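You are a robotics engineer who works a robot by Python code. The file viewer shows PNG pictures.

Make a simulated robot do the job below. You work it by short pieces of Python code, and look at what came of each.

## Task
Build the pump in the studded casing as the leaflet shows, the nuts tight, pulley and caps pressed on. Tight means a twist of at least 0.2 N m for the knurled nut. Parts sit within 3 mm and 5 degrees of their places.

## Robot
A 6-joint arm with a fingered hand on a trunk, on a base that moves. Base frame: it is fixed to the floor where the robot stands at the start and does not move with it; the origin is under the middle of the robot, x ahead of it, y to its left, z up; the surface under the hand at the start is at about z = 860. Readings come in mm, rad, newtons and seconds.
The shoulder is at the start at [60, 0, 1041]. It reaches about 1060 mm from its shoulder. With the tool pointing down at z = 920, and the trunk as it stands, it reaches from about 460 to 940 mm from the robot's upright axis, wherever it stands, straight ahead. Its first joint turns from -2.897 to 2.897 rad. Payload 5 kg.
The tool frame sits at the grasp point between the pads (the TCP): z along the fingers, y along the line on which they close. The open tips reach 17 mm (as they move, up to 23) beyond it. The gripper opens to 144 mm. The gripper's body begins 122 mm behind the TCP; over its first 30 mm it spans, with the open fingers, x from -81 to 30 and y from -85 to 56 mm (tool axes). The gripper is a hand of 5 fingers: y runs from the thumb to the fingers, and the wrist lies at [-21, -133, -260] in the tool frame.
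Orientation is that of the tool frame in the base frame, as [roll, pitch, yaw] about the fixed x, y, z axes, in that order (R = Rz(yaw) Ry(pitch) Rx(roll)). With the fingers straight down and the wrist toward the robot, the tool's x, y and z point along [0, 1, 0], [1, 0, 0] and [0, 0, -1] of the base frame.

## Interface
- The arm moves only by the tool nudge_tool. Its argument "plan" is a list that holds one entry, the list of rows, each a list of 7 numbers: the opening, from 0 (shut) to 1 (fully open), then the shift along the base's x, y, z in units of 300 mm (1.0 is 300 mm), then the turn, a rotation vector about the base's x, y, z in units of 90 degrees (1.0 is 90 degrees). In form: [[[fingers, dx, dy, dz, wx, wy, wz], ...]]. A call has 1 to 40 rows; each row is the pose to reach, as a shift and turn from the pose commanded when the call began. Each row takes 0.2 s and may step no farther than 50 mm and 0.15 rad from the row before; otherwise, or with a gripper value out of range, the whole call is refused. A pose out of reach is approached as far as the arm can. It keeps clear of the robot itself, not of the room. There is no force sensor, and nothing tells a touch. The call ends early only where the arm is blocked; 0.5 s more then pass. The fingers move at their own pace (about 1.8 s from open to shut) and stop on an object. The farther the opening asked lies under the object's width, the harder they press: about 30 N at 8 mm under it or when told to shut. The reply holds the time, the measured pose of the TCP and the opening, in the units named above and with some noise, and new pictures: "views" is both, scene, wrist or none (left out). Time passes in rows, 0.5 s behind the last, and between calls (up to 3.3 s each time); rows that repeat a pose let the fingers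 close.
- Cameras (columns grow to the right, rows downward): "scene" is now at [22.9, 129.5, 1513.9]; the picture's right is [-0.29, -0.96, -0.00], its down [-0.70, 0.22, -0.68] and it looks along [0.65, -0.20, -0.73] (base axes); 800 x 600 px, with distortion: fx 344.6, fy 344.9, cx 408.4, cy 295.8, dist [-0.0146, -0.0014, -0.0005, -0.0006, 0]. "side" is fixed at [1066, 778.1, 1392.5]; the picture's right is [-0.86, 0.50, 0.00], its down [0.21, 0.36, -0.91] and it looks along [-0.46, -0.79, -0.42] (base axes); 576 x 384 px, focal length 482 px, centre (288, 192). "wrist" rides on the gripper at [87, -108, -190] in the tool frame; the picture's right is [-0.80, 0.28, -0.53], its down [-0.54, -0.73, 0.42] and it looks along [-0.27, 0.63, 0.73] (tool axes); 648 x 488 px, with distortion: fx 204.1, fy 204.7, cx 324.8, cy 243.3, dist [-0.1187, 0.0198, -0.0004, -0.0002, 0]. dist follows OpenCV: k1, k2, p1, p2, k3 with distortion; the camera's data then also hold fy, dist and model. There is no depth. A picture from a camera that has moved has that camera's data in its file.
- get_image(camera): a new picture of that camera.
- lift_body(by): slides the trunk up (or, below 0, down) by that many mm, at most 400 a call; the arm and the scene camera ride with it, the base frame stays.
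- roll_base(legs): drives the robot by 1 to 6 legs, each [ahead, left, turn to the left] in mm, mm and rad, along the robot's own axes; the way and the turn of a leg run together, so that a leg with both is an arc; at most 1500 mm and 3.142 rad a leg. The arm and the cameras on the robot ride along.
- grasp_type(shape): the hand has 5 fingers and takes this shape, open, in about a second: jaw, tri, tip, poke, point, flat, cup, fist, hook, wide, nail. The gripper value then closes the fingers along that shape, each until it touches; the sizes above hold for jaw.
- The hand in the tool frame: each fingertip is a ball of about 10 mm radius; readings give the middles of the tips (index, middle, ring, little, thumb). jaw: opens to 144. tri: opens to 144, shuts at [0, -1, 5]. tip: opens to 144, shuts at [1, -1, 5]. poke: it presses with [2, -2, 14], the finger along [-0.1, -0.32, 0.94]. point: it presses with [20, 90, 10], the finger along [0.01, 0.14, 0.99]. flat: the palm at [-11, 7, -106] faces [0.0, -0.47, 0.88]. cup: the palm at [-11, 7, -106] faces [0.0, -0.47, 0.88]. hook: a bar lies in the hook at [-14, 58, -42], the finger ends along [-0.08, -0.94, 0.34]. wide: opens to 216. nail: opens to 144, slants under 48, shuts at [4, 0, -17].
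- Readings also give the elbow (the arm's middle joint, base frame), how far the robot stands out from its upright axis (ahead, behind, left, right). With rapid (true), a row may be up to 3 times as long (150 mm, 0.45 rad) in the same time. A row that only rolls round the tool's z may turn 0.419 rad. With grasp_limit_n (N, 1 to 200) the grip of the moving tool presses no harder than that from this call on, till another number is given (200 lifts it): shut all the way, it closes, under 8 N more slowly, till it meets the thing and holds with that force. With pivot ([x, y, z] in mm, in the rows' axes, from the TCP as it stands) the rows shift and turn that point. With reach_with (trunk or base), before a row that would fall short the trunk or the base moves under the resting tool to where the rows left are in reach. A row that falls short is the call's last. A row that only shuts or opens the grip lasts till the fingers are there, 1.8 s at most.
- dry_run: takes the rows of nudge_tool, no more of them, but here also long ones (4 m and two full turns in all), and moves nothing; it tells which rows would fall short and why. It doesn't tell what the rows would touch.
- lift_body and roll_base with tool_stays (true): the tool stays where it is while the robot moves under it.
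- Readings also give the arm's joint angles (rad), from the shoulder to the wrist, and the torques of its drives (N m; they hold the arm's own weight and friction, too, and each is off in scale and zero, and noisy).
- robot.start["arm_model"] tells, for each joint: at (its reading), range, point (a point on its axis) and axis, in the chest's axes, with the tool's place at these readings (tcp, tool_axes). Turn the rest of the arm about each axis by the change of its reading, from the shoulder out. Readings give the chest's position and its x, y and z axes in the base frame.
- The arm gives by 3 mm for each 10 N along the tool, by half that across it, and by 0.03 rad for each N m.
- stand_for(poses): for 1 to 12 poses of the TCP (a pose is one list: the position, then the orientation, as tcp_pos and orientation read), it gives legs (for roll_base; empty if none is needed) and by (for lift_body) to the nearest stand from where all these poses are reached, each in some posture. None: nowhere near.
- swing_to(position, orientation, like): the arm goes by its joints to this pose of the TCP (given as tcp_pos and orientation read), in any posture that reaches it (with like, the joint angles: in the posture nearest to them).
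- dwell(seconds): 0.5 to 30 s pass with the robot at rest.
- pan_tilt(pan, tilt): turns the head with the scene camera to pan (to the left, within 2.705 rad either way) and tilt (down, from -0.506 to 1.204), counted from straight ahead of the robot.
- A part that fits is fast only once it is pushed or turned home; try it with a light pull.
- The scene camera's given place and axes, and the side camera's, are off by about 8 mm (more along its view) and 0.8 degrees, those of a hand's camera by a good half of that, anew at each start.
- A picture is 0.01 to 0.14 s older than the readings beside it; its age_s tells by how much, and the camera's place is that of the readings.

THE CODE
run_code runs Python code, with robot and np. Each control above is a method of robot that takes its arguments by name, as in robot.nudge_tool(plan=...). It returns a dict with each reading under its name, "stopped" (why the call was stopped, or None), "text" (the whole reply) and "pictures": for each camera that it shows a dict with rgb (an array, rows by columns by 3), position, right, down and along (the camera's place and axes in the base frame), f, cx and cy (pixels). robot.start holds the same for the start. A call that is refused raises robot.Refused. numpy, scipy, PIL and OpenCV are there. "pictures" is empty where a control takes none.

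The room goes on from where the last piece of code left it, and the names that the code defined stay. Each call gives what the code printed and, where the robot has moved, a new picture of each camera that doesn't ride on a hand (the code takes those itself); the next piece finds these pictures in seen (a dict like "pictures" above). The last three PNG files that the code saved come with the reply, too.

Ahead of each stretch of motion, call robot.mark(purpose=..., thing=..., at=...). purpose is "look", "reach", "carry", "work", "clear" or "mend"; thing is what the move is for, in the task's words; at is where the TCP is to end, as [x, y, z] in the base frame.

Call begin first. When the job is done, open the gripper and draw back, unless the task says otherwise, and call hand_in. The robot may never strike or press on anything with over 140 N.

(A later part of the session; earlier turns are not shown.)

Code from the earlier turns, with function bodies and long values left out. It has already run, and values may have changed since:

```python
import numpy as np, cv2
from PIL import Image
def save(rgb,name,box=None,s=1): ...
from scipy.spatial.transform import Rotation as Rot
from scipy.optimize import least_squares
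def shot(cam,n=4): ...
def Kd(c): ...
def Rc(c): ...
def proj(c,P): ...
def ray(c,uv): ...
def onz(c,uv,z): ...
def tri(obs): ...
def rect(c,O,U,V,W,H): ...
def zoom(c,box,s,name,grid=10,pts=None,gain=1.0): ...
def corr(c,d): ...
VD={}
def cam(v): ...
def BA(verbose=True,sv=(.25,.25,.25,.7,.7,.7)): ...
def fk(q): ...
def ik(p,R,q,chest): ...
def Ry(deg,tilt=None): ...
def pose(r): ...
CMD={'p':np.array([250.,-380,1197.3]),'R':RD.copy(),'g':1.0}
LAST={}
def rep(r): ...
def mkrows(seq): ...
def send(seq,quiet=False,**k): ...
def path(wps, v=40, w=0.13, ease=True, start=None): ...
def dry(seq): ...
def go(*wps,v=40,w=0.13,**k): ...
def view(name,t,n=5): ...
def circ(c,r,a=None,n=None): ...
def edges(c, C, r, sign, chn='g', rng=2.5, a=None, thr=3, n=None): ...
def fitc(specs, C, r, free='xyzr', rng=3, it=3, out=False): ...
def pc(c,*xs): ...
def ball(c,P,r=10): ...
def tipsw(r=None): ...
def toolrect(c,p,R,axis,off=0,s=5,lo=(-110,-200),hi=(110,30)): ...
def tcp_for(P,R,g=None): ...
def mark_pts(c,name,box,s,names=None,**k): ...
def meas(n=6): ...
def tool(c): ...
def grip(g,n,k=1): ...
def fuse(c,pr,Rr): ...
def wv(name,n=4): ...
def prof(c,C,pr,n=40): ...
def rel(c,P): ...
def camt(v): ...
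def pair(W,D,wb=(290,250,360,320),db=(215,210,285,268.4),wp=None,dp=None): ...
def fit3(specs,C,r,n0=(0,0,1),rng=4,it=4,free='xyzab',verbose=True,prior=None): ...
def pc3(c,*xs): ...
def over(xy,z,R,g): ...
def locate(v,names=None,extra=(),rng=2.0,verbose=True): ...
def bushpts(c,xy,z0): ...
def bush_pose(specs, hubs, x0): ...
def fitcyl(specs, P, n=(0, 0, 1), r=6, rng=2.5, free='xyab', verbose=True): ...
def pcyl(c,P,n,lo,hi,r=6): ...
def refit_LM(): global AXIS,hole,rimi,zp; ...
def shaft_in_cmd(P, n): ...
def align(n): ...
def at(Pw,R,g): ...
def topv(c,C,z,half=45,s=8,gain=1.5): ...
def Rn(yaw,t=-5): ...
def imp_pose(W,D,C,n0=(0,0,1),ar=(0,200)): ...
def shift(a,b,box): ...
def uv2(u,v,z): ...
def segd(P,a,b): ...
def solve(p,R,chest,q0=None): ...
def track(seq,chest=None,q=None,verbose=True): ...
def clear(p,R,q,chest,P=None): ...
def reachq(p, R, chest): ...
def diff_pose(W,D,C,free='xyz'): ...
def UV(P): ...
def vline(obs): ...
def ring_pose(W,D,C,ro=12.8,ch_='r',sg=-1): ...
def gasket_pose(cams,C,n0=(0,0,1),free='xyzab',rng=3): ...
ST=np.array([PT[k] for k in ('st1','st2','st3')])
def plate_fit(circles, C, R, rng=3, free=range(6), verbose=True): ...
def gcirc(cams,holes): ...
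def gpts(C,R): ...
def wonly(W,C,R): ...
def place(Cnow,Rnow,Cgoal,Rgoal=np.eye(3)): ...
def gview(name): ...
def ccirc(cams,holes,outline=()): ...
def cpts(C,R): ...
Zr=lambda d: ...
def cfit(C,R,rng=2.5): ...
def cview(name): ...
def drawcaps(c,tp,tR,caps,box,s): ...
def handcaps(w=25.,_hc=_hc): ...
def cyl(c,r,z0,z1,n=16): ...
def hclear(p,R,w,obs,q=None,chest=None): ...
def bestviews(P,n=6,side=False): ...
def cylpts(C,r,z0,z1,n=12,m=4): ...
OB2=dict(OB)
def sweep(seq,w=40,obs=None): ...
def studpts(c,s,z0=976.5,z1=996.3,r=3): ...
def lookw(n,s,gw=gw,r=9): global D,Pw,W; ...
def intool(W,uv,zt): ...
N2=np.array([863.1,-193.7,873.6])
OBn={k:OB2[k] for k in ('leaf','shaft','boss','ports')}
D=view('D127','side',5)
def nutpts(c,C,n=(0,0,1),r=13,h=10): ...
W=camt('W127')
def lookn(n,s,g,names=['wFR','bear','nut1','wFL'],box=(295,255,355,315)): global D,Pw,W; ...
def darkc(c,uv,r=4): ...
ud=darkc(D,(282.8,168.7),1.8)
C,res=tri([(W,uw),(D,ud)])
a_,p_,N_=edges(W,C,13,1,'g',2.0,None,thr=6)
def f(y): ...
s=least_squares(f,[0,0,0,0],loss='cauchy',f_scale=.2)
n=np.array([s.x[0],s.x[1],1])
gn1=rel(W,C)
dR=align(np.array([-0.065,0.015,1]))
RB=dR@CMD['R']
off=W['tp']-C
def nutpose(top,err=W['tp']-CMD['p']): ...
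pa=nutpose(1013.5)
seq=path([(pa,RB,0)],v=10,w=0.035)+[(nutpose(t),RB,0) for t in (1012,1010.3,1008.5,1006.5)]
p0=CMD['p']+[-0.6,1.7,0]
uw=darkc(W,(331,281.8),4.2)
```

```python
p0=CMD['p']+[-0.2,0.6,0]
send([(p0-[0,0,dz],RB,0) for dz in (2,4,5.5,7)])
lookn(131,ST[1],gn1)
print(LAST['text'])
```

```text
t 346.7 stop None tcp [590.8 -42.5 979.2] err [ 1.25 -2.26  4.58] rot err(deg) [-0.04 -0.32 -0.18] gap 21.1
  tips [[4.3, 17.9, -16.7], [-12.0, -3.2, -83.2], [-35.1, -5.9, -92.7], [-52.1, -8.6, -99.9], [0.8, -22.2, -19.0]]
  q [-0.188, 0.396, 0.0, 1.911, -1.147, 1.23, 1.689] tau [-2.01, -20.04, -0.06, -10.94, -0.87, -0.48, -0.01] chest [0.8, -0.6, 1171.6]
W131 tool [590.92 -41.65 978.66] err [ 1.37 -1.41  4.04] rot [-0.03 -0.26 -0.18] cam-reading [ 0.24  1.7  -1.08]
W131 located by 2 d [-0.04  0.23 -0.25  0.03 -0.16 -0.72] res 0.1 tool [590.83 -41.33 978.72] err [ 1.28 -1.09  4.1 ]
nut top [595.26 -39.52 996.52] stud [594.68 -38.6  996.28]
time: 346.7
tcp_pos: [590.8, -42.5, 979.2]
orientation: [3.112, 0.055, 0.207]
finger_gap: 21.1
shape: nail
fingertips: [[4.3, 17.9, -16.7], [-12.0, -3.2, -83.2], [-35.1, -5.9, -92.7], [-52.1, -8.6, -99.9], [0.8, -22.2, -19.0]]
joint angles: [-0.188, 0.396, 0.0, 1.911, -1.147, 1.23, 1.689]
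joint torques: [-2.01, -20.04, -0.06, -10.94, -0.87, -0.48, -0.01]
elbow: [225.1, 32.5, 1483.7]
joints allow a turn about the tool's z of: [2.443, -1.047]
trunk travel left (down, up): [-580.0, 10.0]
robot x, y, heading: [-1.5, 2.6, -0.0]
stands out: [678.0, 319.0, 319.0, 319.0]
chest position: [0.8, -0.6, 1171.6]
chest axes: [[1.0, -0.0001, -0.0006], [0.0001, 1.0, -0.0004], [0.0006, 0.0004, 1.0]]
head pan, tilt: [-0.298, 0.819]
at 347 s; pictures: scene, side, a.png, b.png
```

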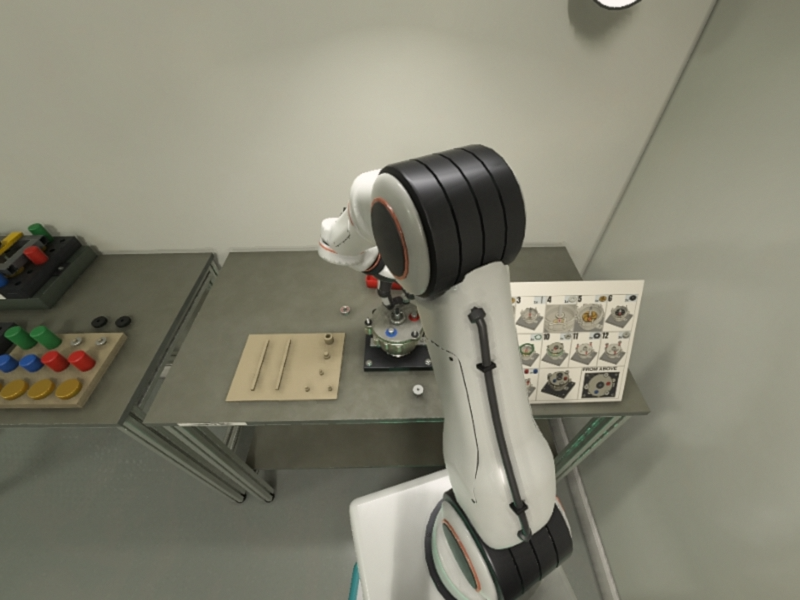

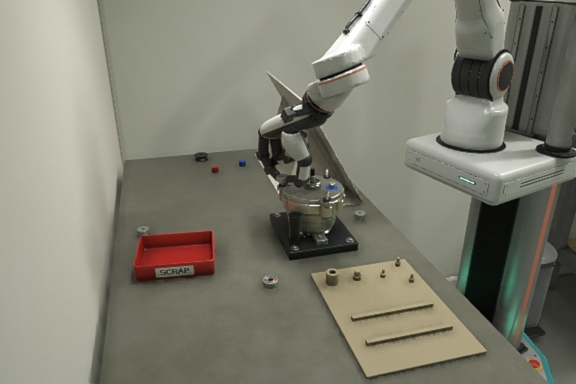

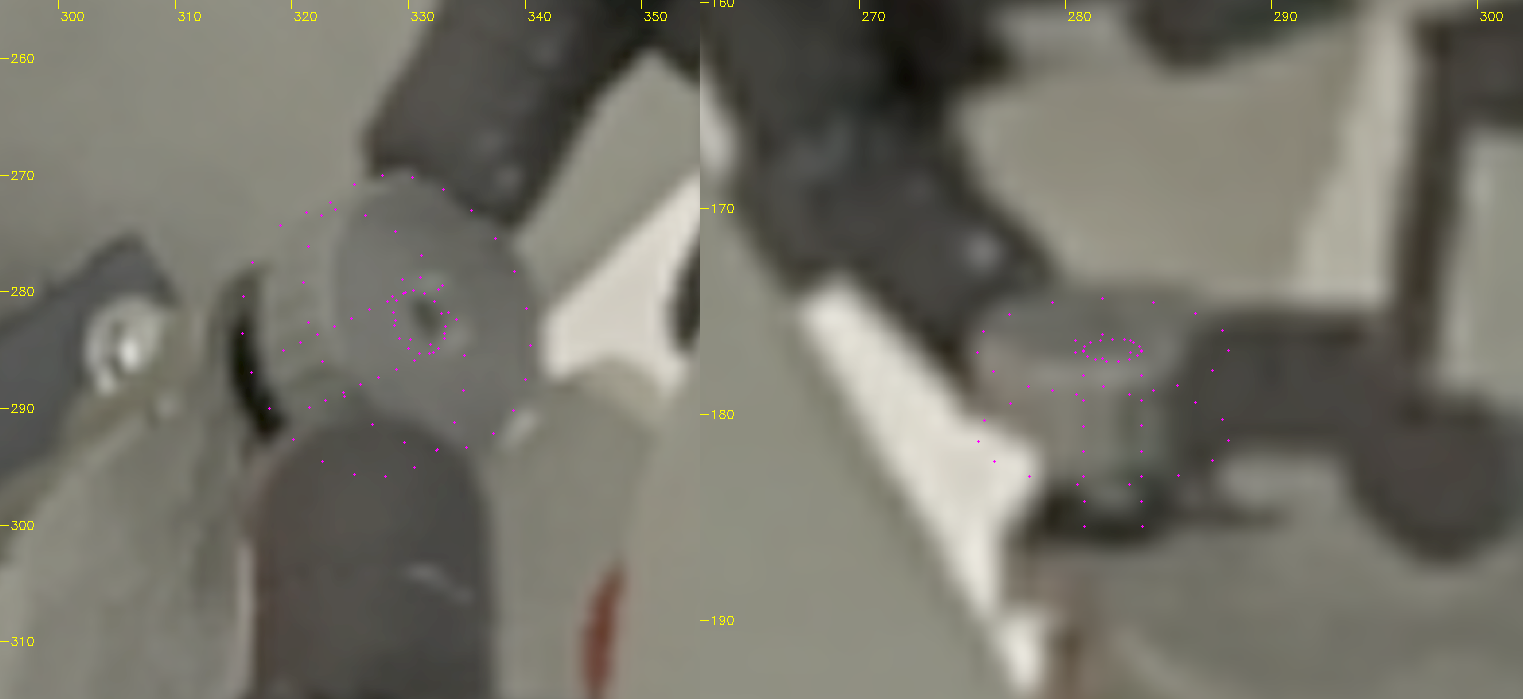

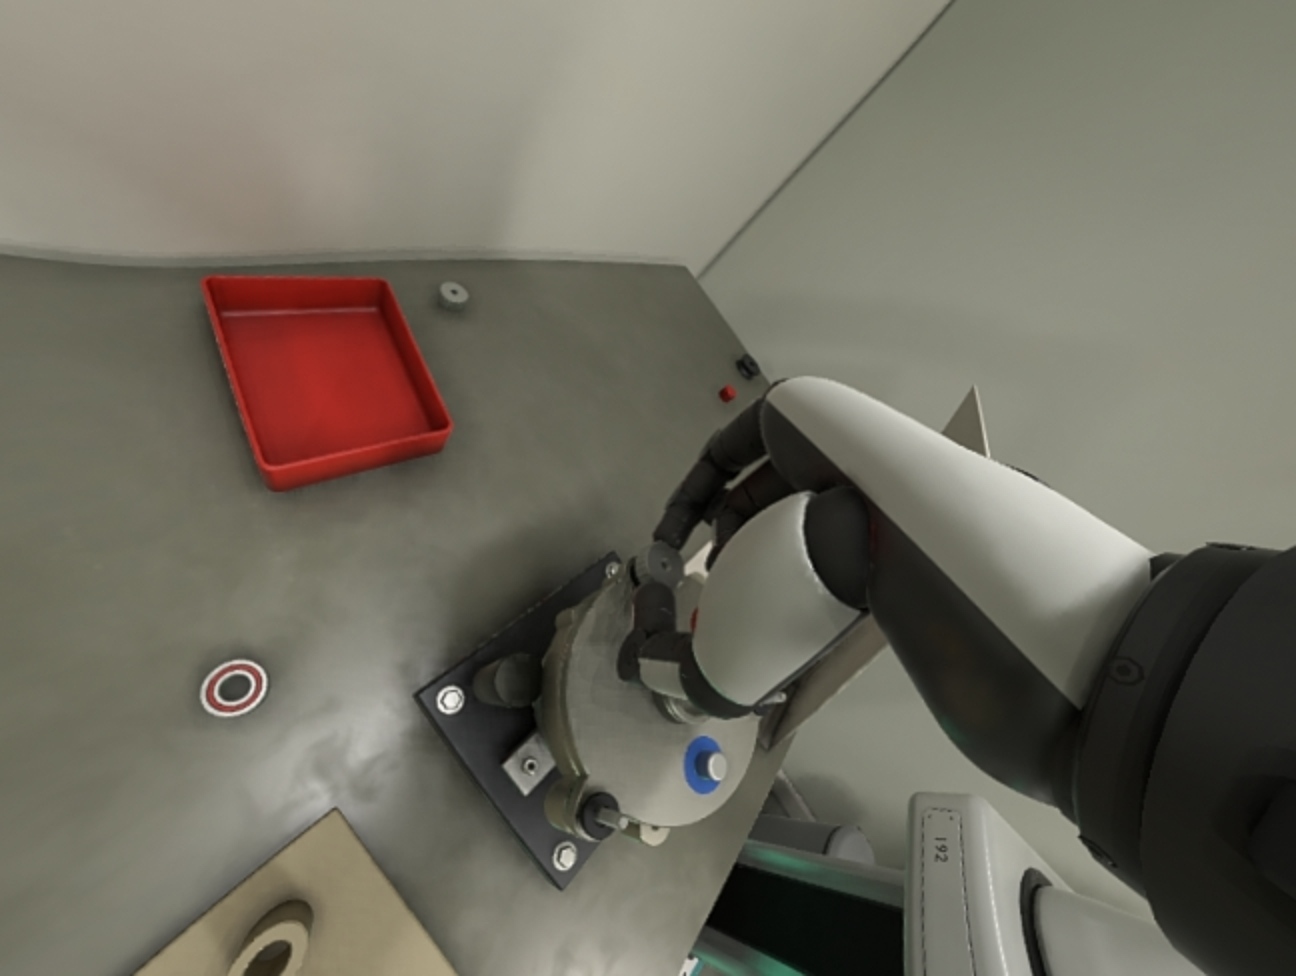

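```python
def nutfit(W,D,s,z0,show=True,sw=1):
    # nut top on the stud's axis: its height from the outline in the wrist picture
    C=np.array([s[0],s[1],z0])
    for rng in (2.5,1.2):
        E=[edges(W,C,13,sg,'g',rng,None,thr=5) for sg in (sw,)]
        a_=np.concatenate([e[0] for e in E]);p_=np.vstack([e[1] for e in E]);N_=np.vstack([e[2] for e in E])
        f=lambda y:((proj(W,circ(C+[y[0],y[1],0],y[2],a_))-p_)*N_).sum(1)
        r=least_squares(f,[0,0,13],loss='cauchy',f_scale=.2);uv=proj(W,C+[r.x[0],r.x[1],0])
        zs=np.linspace(985,1010,251);dd=[np.linalg.norm(proj(W,[s[0],s[1],z])-uv) for z in zs];z=zs[np.argmin(dd)]
        C=onz(W,uv,z)
    print('nut uv',uv,'z on axis',round(z,1),'miss px',round(min(dd),2),'r',round(r.x[2],2),'n',len(a_))
    if show:
        u=proj(D,s);Image.fromarray(pair(W,D,(uv[0]-22,uv[1]-22,uv[0]+22,uv[1]+22),(u[0]-14,u[1]-12,u[0]+14,u[1]+14),wp=nutpts(W,C)[::2],dp=nutpts(D,C)[::2])).save('c.png')
    return C
C=nutfit(W,D,ST[1],998);print(C,rel(W,C))
```

```text
nut uv [332.83 281.35] z on axis 999.9 miss px 0.31 r 12.15 n 54
[594.96 -38.76 999.9 ] [  3.38  -1.04 -21.44]
at 347 s; pictures: c.png
```

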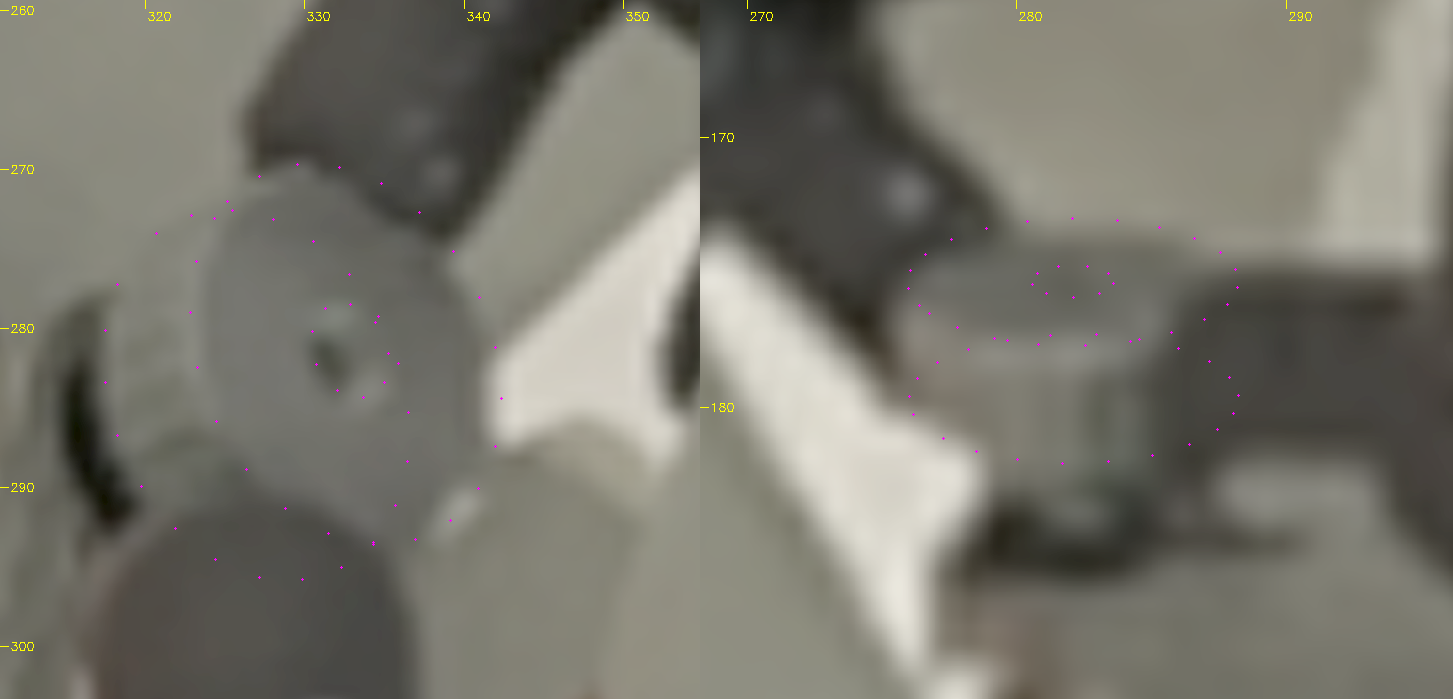

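```python
def turnseq(s,top,g,y0,y1,grip,err=(0.8,-0.6,0.5),tilt=-3.2,dz=0,R0=None,step=8.0,ease=True):
    n=max(1,int(np.ceil(abs(y1-y0)/step)));wt=np.ones(n+(1 if ease else 0))
    if ease: wt[0]=wt[-1]=0.5
    fs=np.cumsum(wt)/wt.sum();o=[]
    E=(Rot.from_matrix(Rn(y0,tilt).T@R0)).as_rotvec() if R0 is not None else np.zeros(3)
    for f in fs:
        R=Rn(y0+(y1-y0)*f,tilt)@Rot.from_rotvec(E*(1-f)).as_matrix()
        o.append((np.array([s[0],s[1],top+dz*f])-R@g-np.array(err),R,grip))
    return o
gt=np.array([3.4,-1.0,-20.3])
seq=turnseq(ST[1],996.8,gt,-78,-162,0,dz=-1.0,R0=RB)
print(seq[0][0],CMD['p'],seq[-1][0]);sweep(seq,28,OBn)
robot.mark(purpose='work',thing='knurled nut',at=[float(x) for x in seq[-1][0]])
send(seq,grasp_limit_n=20)
lookn(132,ST[1],gt)
C=nutfit(W,D,ST[1],998);print(C,rel(W,C))
```

```text
[589.59 -40.22 976.22] [589.55 -40.24 974.62] [590.8  -35.43 975.09]
12 rows {'leaf': (38, 1), 'shaft': (9, 11), 'boss': (13, 0), 'ports': (4, 11)} q [-0.05  0.81  0.    1.25 -0.95  2.2   2.13] step 0.1
t 349.4 stop None tcp [592.8 -35.7 979.9] err [ 2.   -0.27  4.81] rot err(deg) [-0.36 -0.19  0.04] gap 20.1
  tips [[3.8, 19.1, -16.7], [-12.0, -3.2, -83.2], [-35.1, -5.9, -92.7], [-52.1, -8.6, -99.9], [3.2, -21.8, -18.6]]
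  q [-0.047, 0.806, 0.0, 1.246, -0.96, 2.208, 2.124] tau [-0.11, -28.02, 0.07, -11.41, -0.69, 0.77, 0.02] chest [1.7, -0.4, 1171.4]
W132 tool [592.28 -35.84 979.4 ] err [ 1.48 -0.41  4.31] rot [-0.37 -0.12 -0.05] cam-reading [-1.04 -0.28 -1.  ]
W132 located by 1 d [ 0.77 -1.19 -0.14 -0.03  0.07 -0.08] res 0.19 tool [591.41 -36.18 980.47] err [ 0.61 -0.75  5.38]
nut top [ 594.44  -38.62 1000.71] stud [594.68 -38.6  996.28]
nut uv [331.04 280.57] z on axis 1000.2 miss px 1.58 r 13.22 n 32
[ 594.2   -40.19 1000.2 ] [  4.81  -0.31 -19.75]
at 349 s; pictures: scene, side, a.png, b.png, c.png
```

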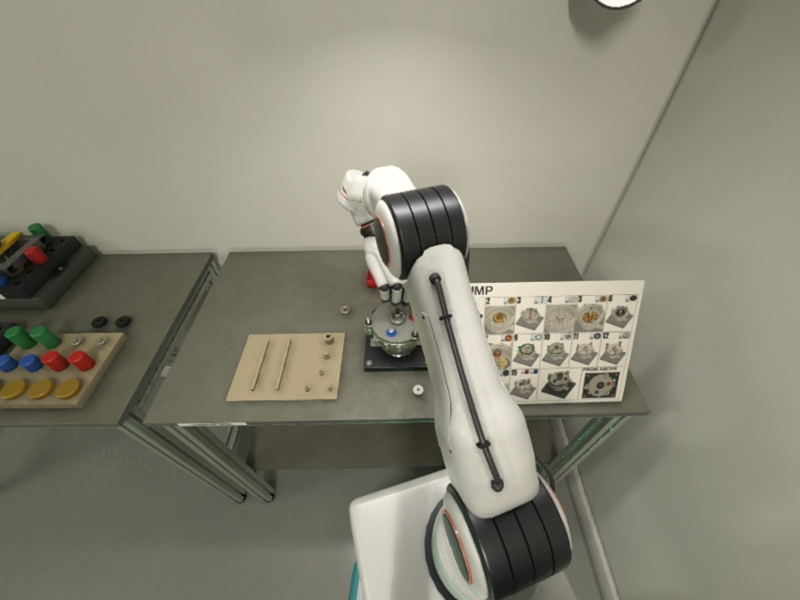

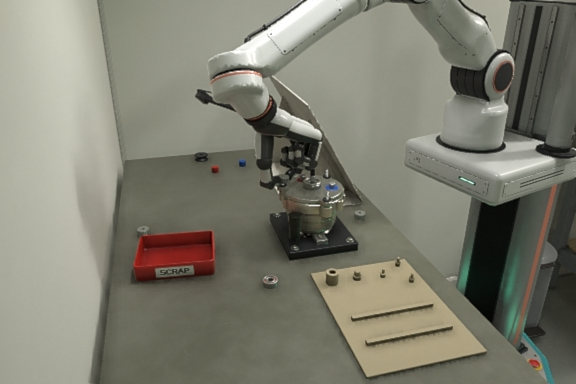

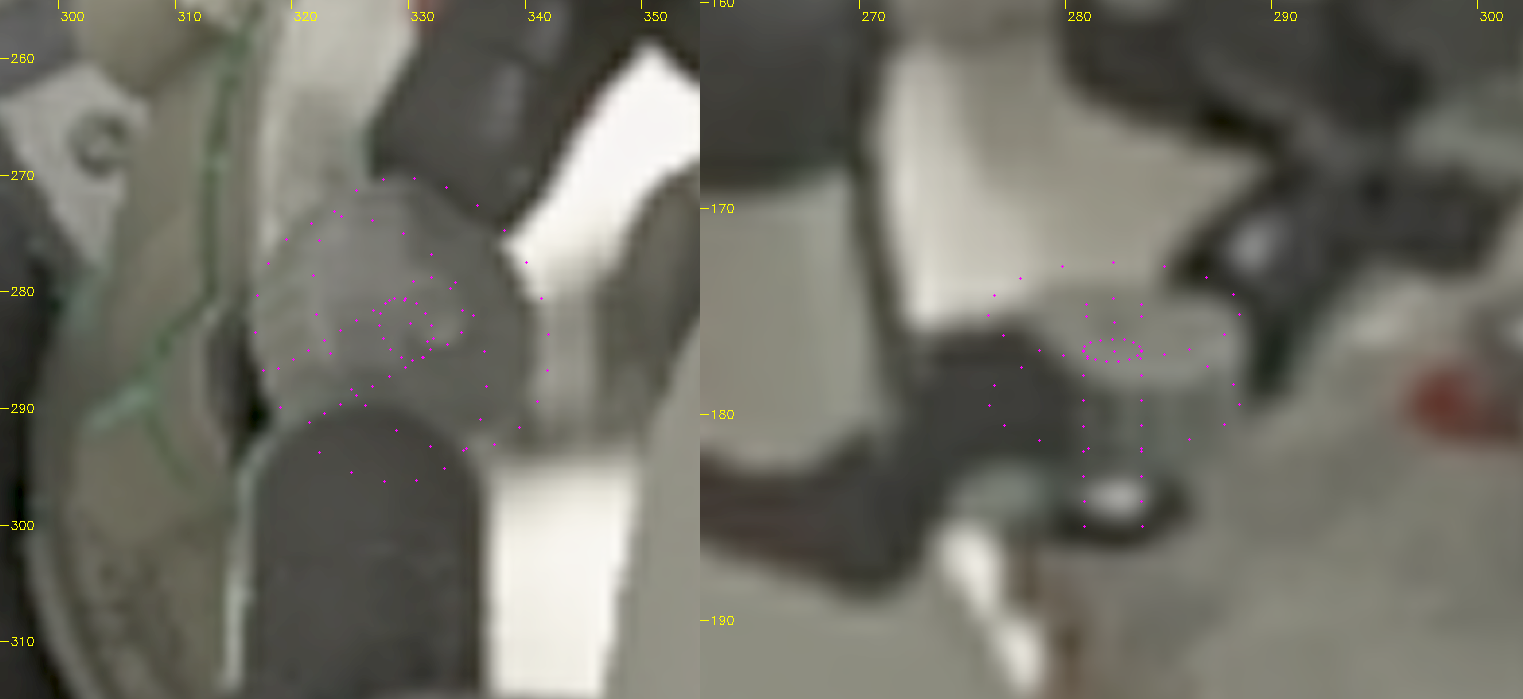

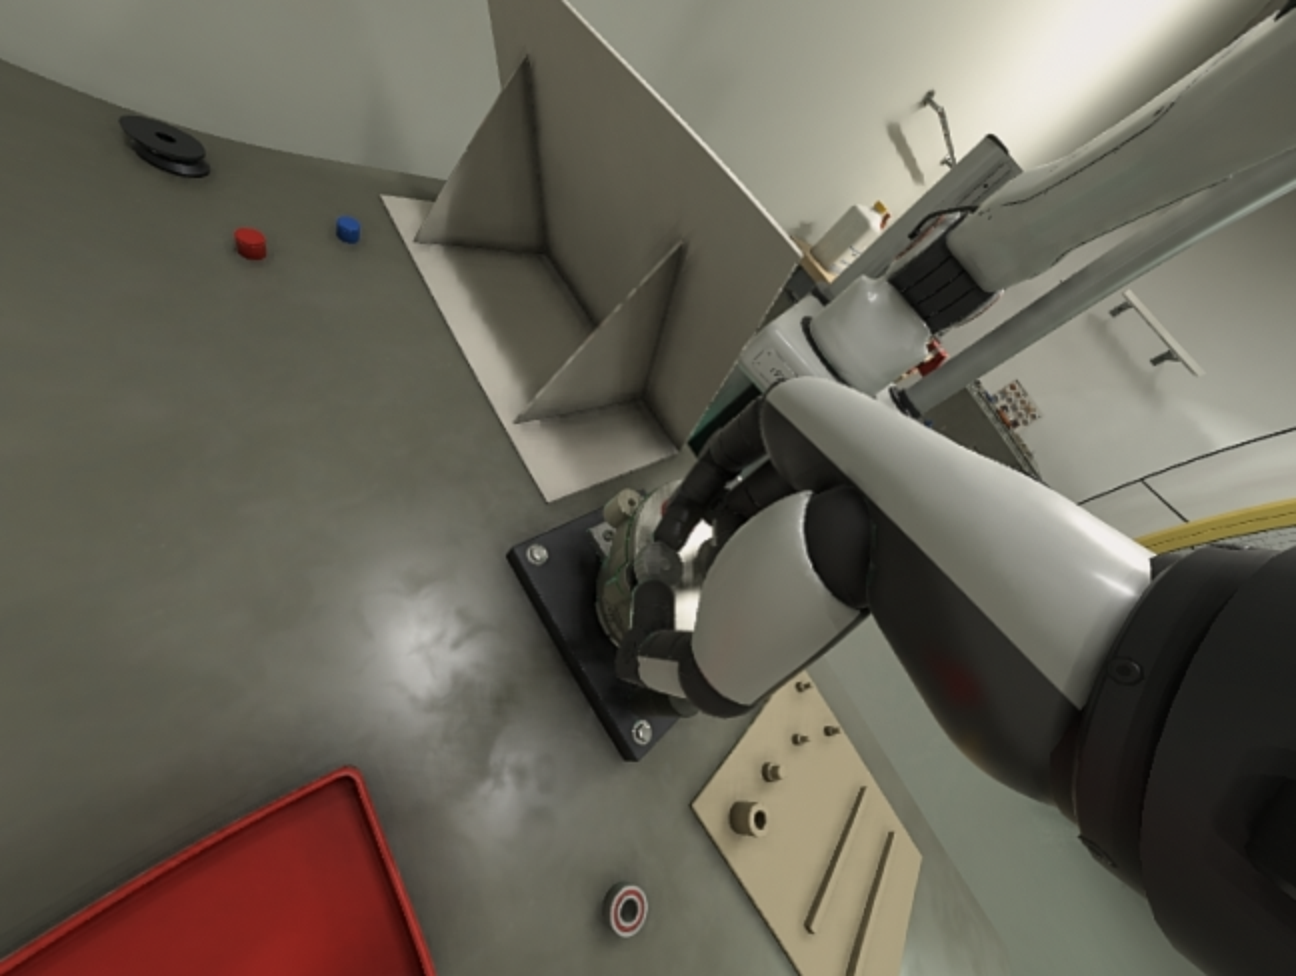

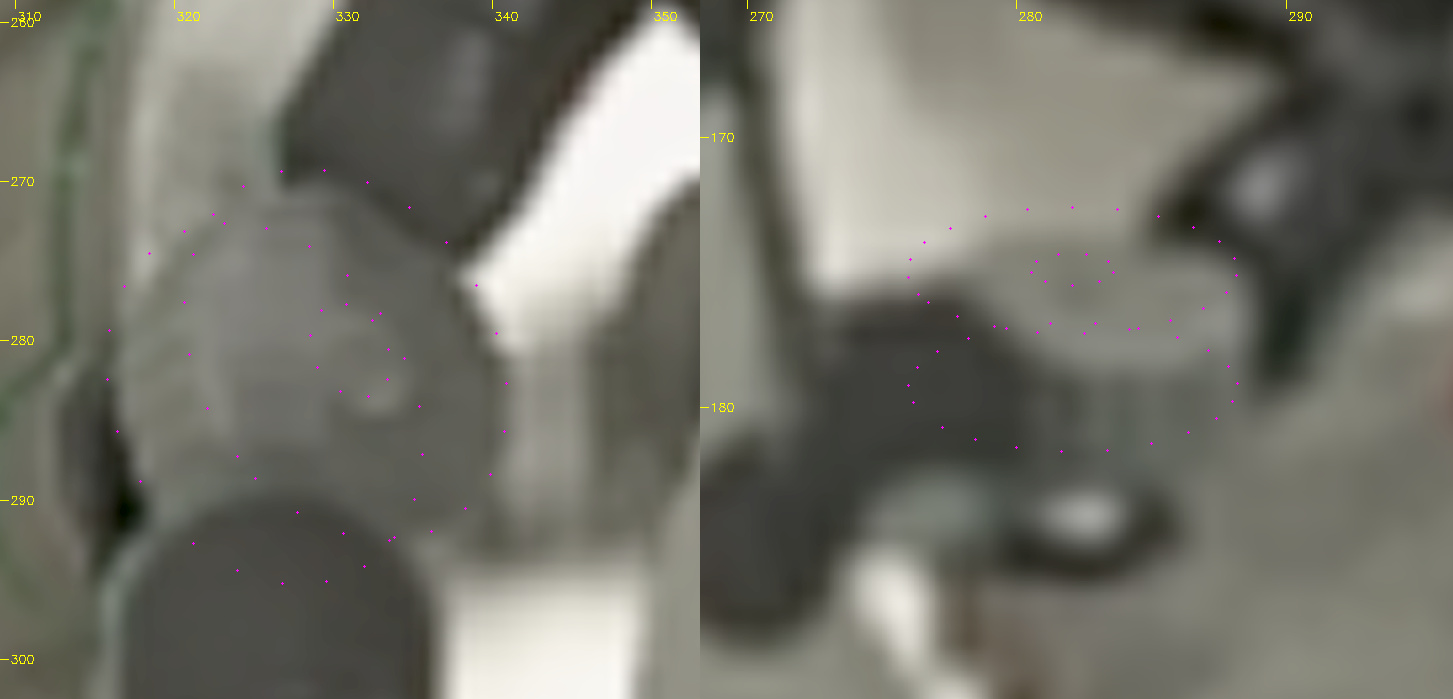

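```python
p0=CMD['p'].copy();R=CMD['R'].copy()
send([(p0+[0,0,z],R,0) for z in (3,5.5,7.5)])
lookn(133,ST[1],gt)
u=proj(D,ST[1]);b=(u[0]-12,u[1]-9,u[0]+12,u[1]+13)
Image.fromarray(np.hstack([zoom(cam(k),b,21,None,gain=1.4,grid=5) for k in ('D131','D132','D133')])).save('b.png')
```

```text
t 350.2 stop None tcp [591.7 -34.8 981.4] err [ 0.9   0.63 -1.19] rot err(deg) [-0.27  0.08 -0.14] gap 18.3
  tips [[3.8, 19.1, -16.7], [-12.0, -3.2, -83.2], [-35.1, -5.9, -92.7], [-52.1, -8.6, -99.9], [3.1, -21.6, -17.6]]
  q [-0.045, 0.805, 0.0, 1.244, -0.963, 2.217, 2.115] tau [0.55, -34.52, -0.13, -15.66, -1.7, 1.01, 0.15] chest [2.7, 1.1, 1170.5]
W133 tool [592.93 -35.42 980.99] err [ 2.12  0.01 -1.59] rot [-0.25  0.07 -0.1 ] cam-reading [ 2.45 -1.24 -0.81]
W133 located by 1 d [ 1.54 -8.09 -5.26 -0.01  0.03 -0.05] res 0.09 tool [591.9  -40.48 989.28] err [ 1.1  -5.05  6.7 ]
nut top [ 595.    -42.97 1009.5 ] stud [594.68 -38.6  996.28]
at 350 s; pictures: scene, side, a.png, b.png
```

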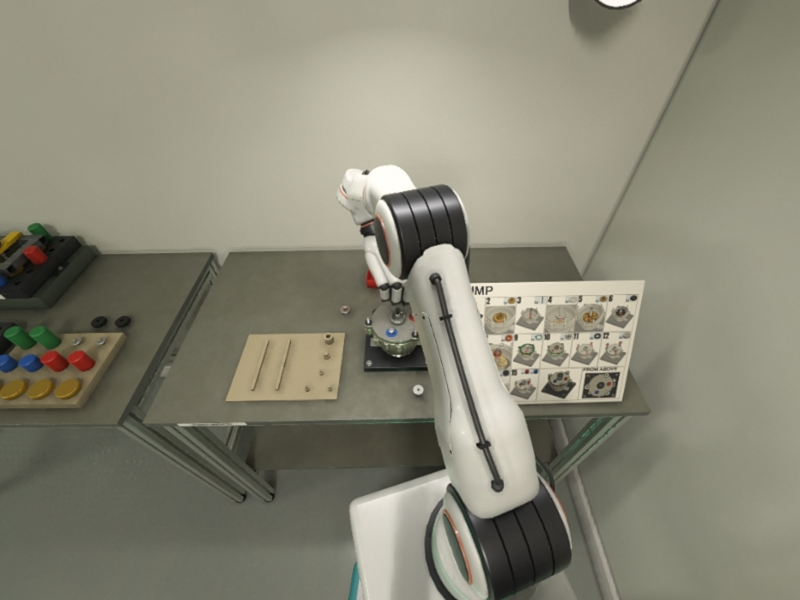

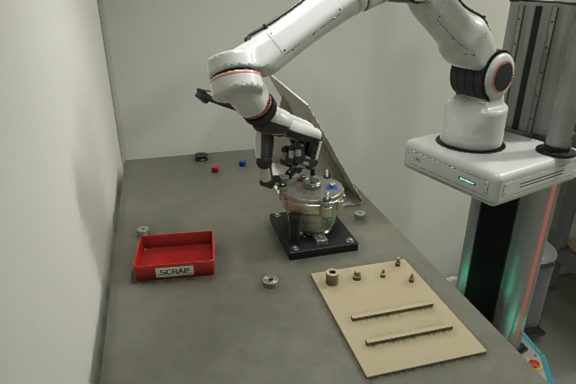

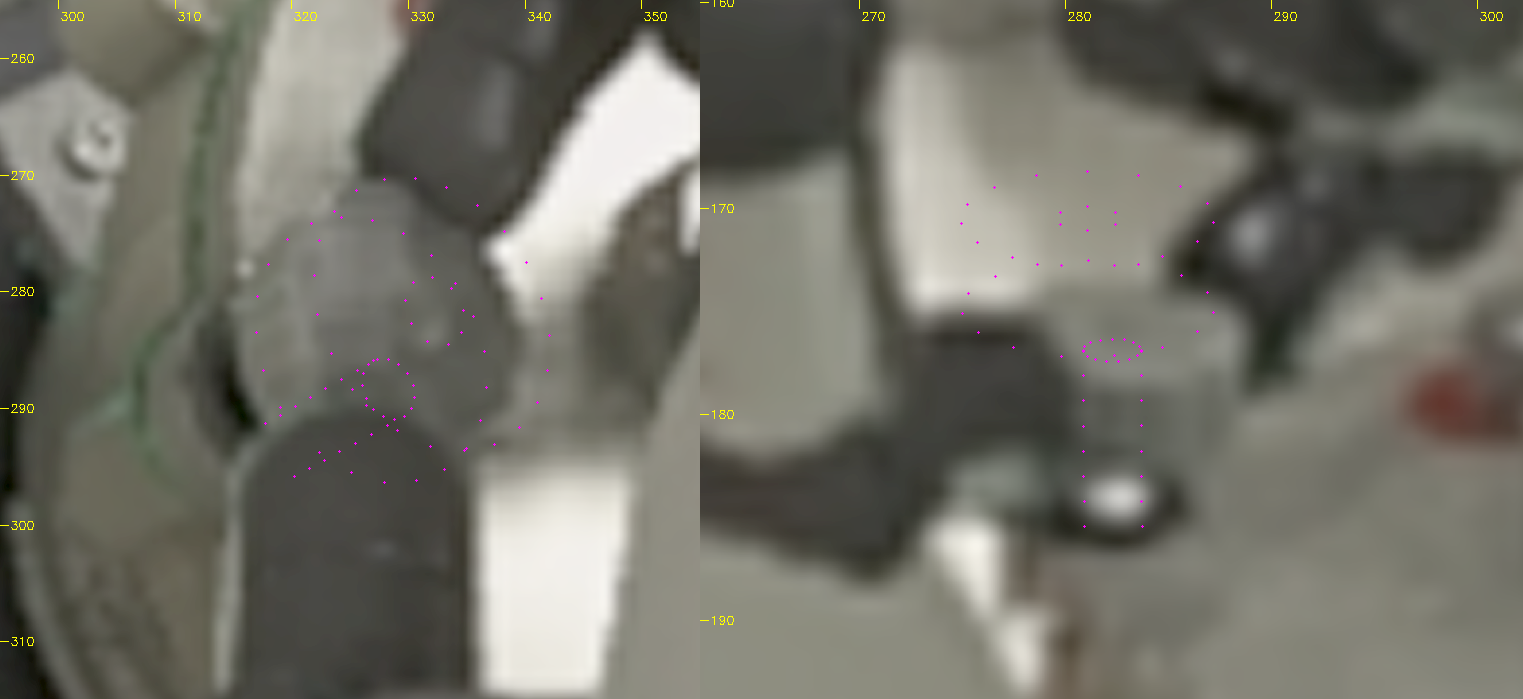

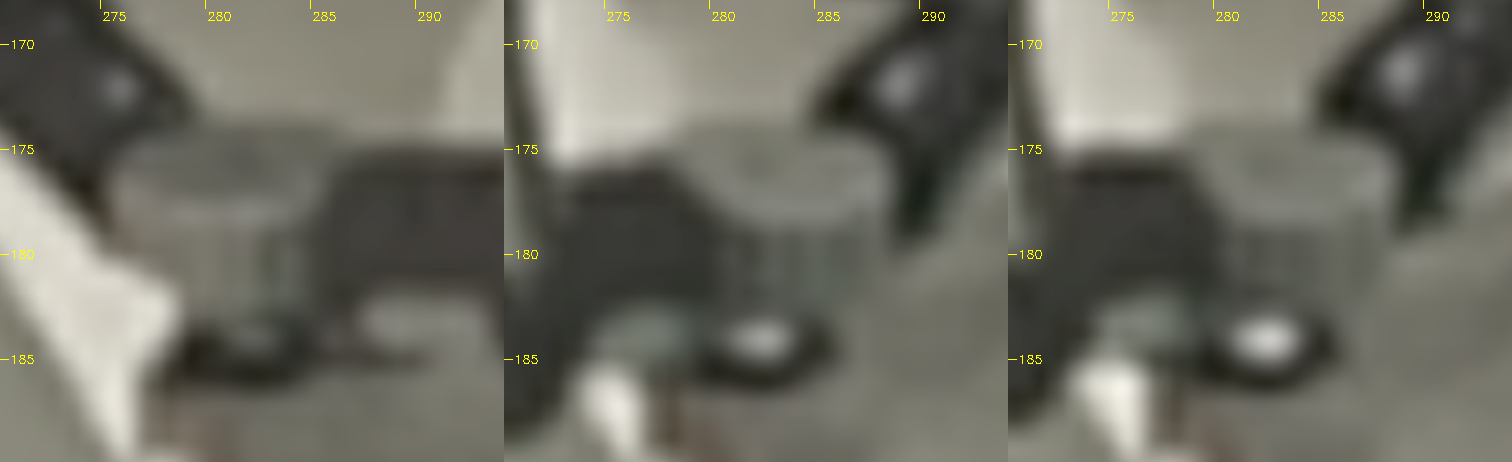

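```python
VD['W133']=np.zeros(6)
TR=np.array([(790,32),(747,-77),(882,-131),(925,-21),(790,32)],float)
OB2['tray']=np.vstack([np.c_[np.linspace(TR[i],TR[i+1],20),np.full(20,z)] for i in range(4) for z in (870,883,895)])
p0=CMD['p'].copy();R=CMD['R'].copy();RN=Rn(-58,-3.2)
gn=np.array([3.5,-1.5,-18.0])
hov=at(N2+[0,0,23],RN,gn)+[-0.8,0.0,-0.5]
rel_=[(p0+[0,0,-1],R,0.22),(p0,R,0.24),(p0+[1,0,8],R,0.24),(p0+[4,0,22],R,0.25)]
seq=path([(p0+[30,-10,42],Rn(-152,-3.2),0.26),((760,-140,1000),Rn(-100,-3.2),0.26),(hov+[-10,0,45],Rn(-63,-3.2),0.26),(hov,RN,0.26)],v=42,w=0.14,start=rel_[-1])
sweep(rel_+seq+[(hov-[0,0,23],RN,0.26)],38);print(hov)
```

```text
21 rows {'leaf': (68, 3), 'shaft': (16, 0), 'boss': (23, 0), 'ports': (8, 0), 'cover': (13, 0), 'st1': (64, 0), 'st2': (13, 0), 'st3': (53, 0), 'tray': (20, 19)} q [ 0.12  1.13  0.    0.99 -1.07  0.85  1.24] step 0.15
[ 860.66 -197.68  878.21]
at 350 s; pictures: none, as the robot has not moved
```

```python
robot.mark(purpose='clear',thing='knurled nut',at=[float(x) for x in p0+[4,0,22]])
send(rel_,quiet=True)
robot.mark(purpose='reach',thing='knurled nut',at=[float(x) for x in hov-[0,0,23]])
send(seq)
W=wv('W134');D=view('D134','side',12)
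x=fitc([(W,-1,'g',(0,360))],N2,13,free='xy',rng=3)
print('nut in tool',rel(W,N2),rel(W,x))
u=proj(D,N2)
im=pair(W,D,(285,255,355,325),(u[0]-22,u[1]-25,u[0]+23,u[1]+12.5),wp=np.vstack([proj(W,circ(x[:3],13))[::3],proj(W,circ(x[:3],3.3))[::6]]),dp=proj(D,circ(x[:3],13))[::6])
Image.fromarray(im).save('a.png')
u=proj(D,ST[1]);Image.fromarray(np.hstack([zoom(D,(u[0]-14,u[1]-10,u[0]+14,u[1]+14),25,None,gain=1.3,grid=5,pts=pts) for pts in (None,nutpts(D,[ST[1][0],ST[1][1],998]))])).save('b.png')
```

```text
t 355.3 stop None tcp [ 861.9 -198.8  879.6] err [ 1.24 -1.12  1.39] rot err(deg) [0.05 0.17 0.03] gap 36.4
  tips [[3.0, 29.2, -16.2], [-11.6, -4.9, -67.4], [-35.4, -11.1, -78.8], [-51.7, -12.2, -87.6], [3.1, -30.0, -17.7]]
  q [0.12, 1.093, 0.0, 0.988, -1.054, 0.883, 1.187] tau [-0.39, -37.71, -0.04, -16.08, -1.8, -0.97, 0.06] chest [3.6, 0.3, 1170.1]
W134 tool [ 862.19 -198.34  879.52] err [ 1.53 -0.67  1.31] rot [-0.04  0.17  0.06] cam-reading [ 0.59  0.91 -0.15]
circle [ 862.79 -193.12  873.6    13.  ] n [65] res 0.21
nut in tool [ 3.25 -3.77  5.72] [ 3.3  -4.43  5.68]
at 355 s; pictures: scene, side, a.png, b.png
```

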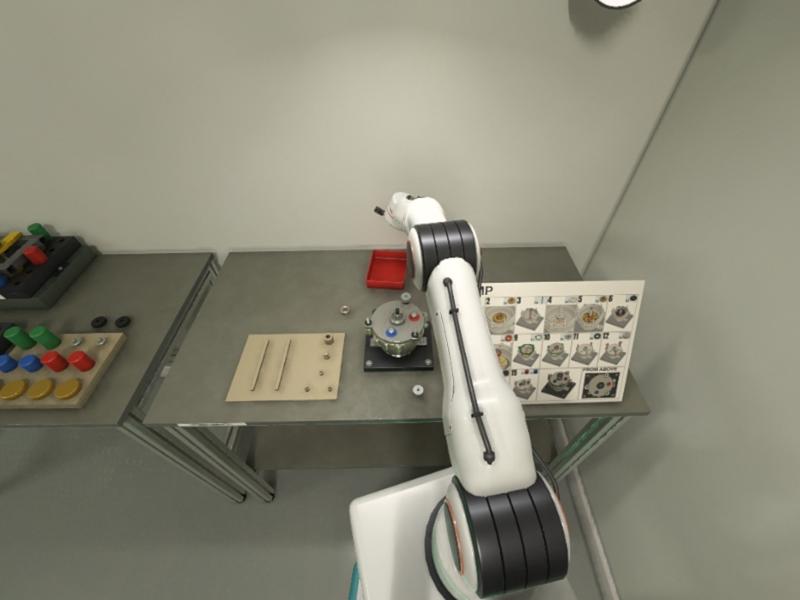

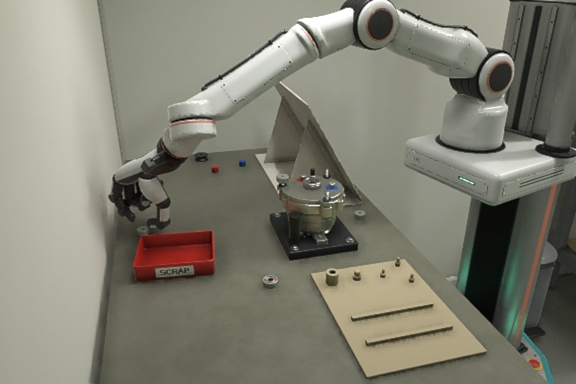

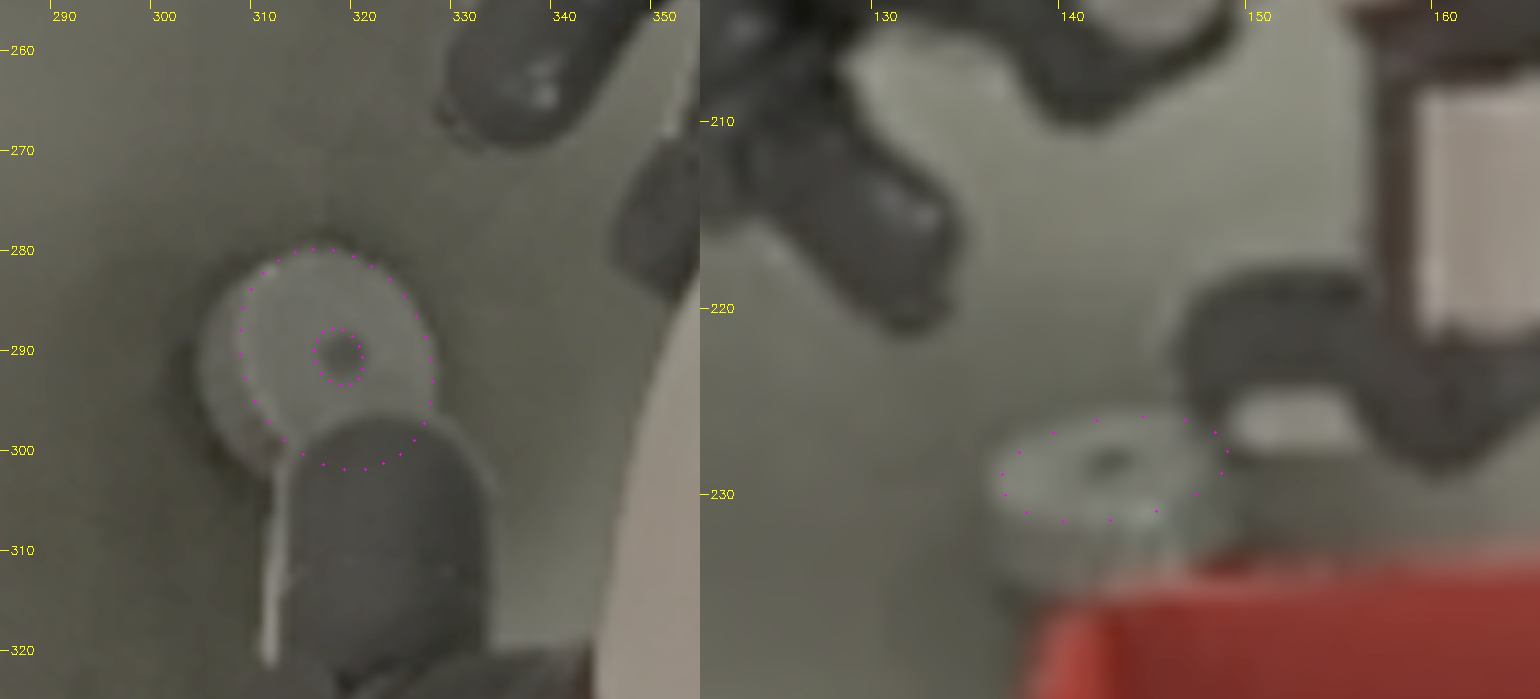

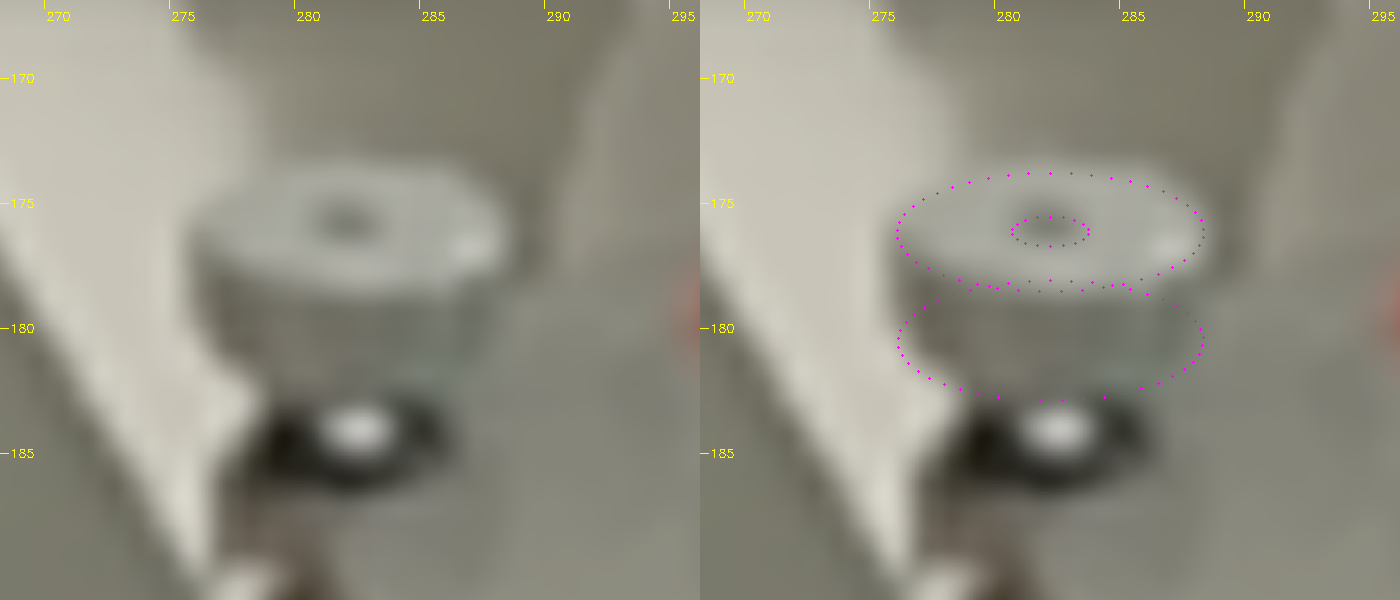

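```python
gn=np.array([3.5,-1.3,-18.0])
d=x[:3]-(W['tp']+W['tR']@gn);print(d)
p0=CMD['p'].copy();pg=p0+d
dn=[(p0+np.r_[d[:2],d[2]*f],RN,0.26) for f in (0.3,0.65,0.9,1.0)]+[(pg,RN,0.26)]
cl=[(pg,RN,0)]*3
up=[(pg+[0,0,z],RN,0) for z in (3,8,16,25)]
send(dn+cl,grasp_limit_n=15)
robot.mark(purpose='carry',thing='knurled nut',at=[551.,70.,979.])
send(up)
W=wv('W135');D=view('D135','side',5)
uw=darkc(W,(331,281.8),4.2);ud=darkc(D,proj(D,W['tp']+W['tR']@gn),1.8);print(uw,ud)
C,res=tri([(W,uw),(D,ud)]);print(C,res,rel(W,C))
u=proj(D,C)
im=pair(W,D,(305,258,355,308),(u[0]-14,u[1]-12,u[0]+14,u[1]+12),wp=nutpts(W,C)[::2],dp=nutpts(D,C)[::3])
Image.fromarray(im).save('a.png')
```

```text
[ -1.2    1.4  -23.82]
t 358.3 stop None tcp [ 861.5 -197.3  855.4] err [ 2.04 -1.03  1.  ] rot err(deg) [0.   0.14 0.09] gap 20.1
  tips [[3.7, 18.0, -16.5], [-11.9, -6.4, -80.1], [-34.4, -8.9, -88.9], [-52.3, -9.2, -96.4], [3.9, -23.9, -17.9]]
  q [0.117, 1.124, 0.0, 0.993, -1.075, 0.855, 1.239] tau [-0.53, -37.61, -0.21, -16.43, -1.77, -0.73, 0.02] chest [3.6, 0.3, 1170.1]
t 359.7 stop None tcp [ 860.7 -197.8  880.9] err [ 1.24 -1.53  1.5 ] rot err(deg) [0.   0.14 0.09] gap 20.1
  tips [[3.7, 18.0, -16.5], [-12.2, -3.0, -83.6], [-36.1, -7.4, -92.5], [-52.8, -6.7, -100.3], [3.9, -23.9, -17.9]]
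  q [0.119, 1.082, 0.0, 1.004, -1.058, 0.878, 1.197] tau [-0.2, -37.45, -0.06, -16.32, -1.58, -0.74, -0.02] chest [3.6, 0.3, 1170.1]
W135 tool [ 861.44 -197.13  880.72] err [ 1.98 -0.85  1.32] rot [-0.03  0.05  0.04] cam-reading [ 1.48  1.35 -0.36]
[331.12 282.23] [141.32 218.36]
[ 863.24 -193.2   899.25] [array([0., 0.]), array([ 0., -0.])] [  3.59  -1.33 -18.64]
at 360 s; pictures: scene, side, a.png
```

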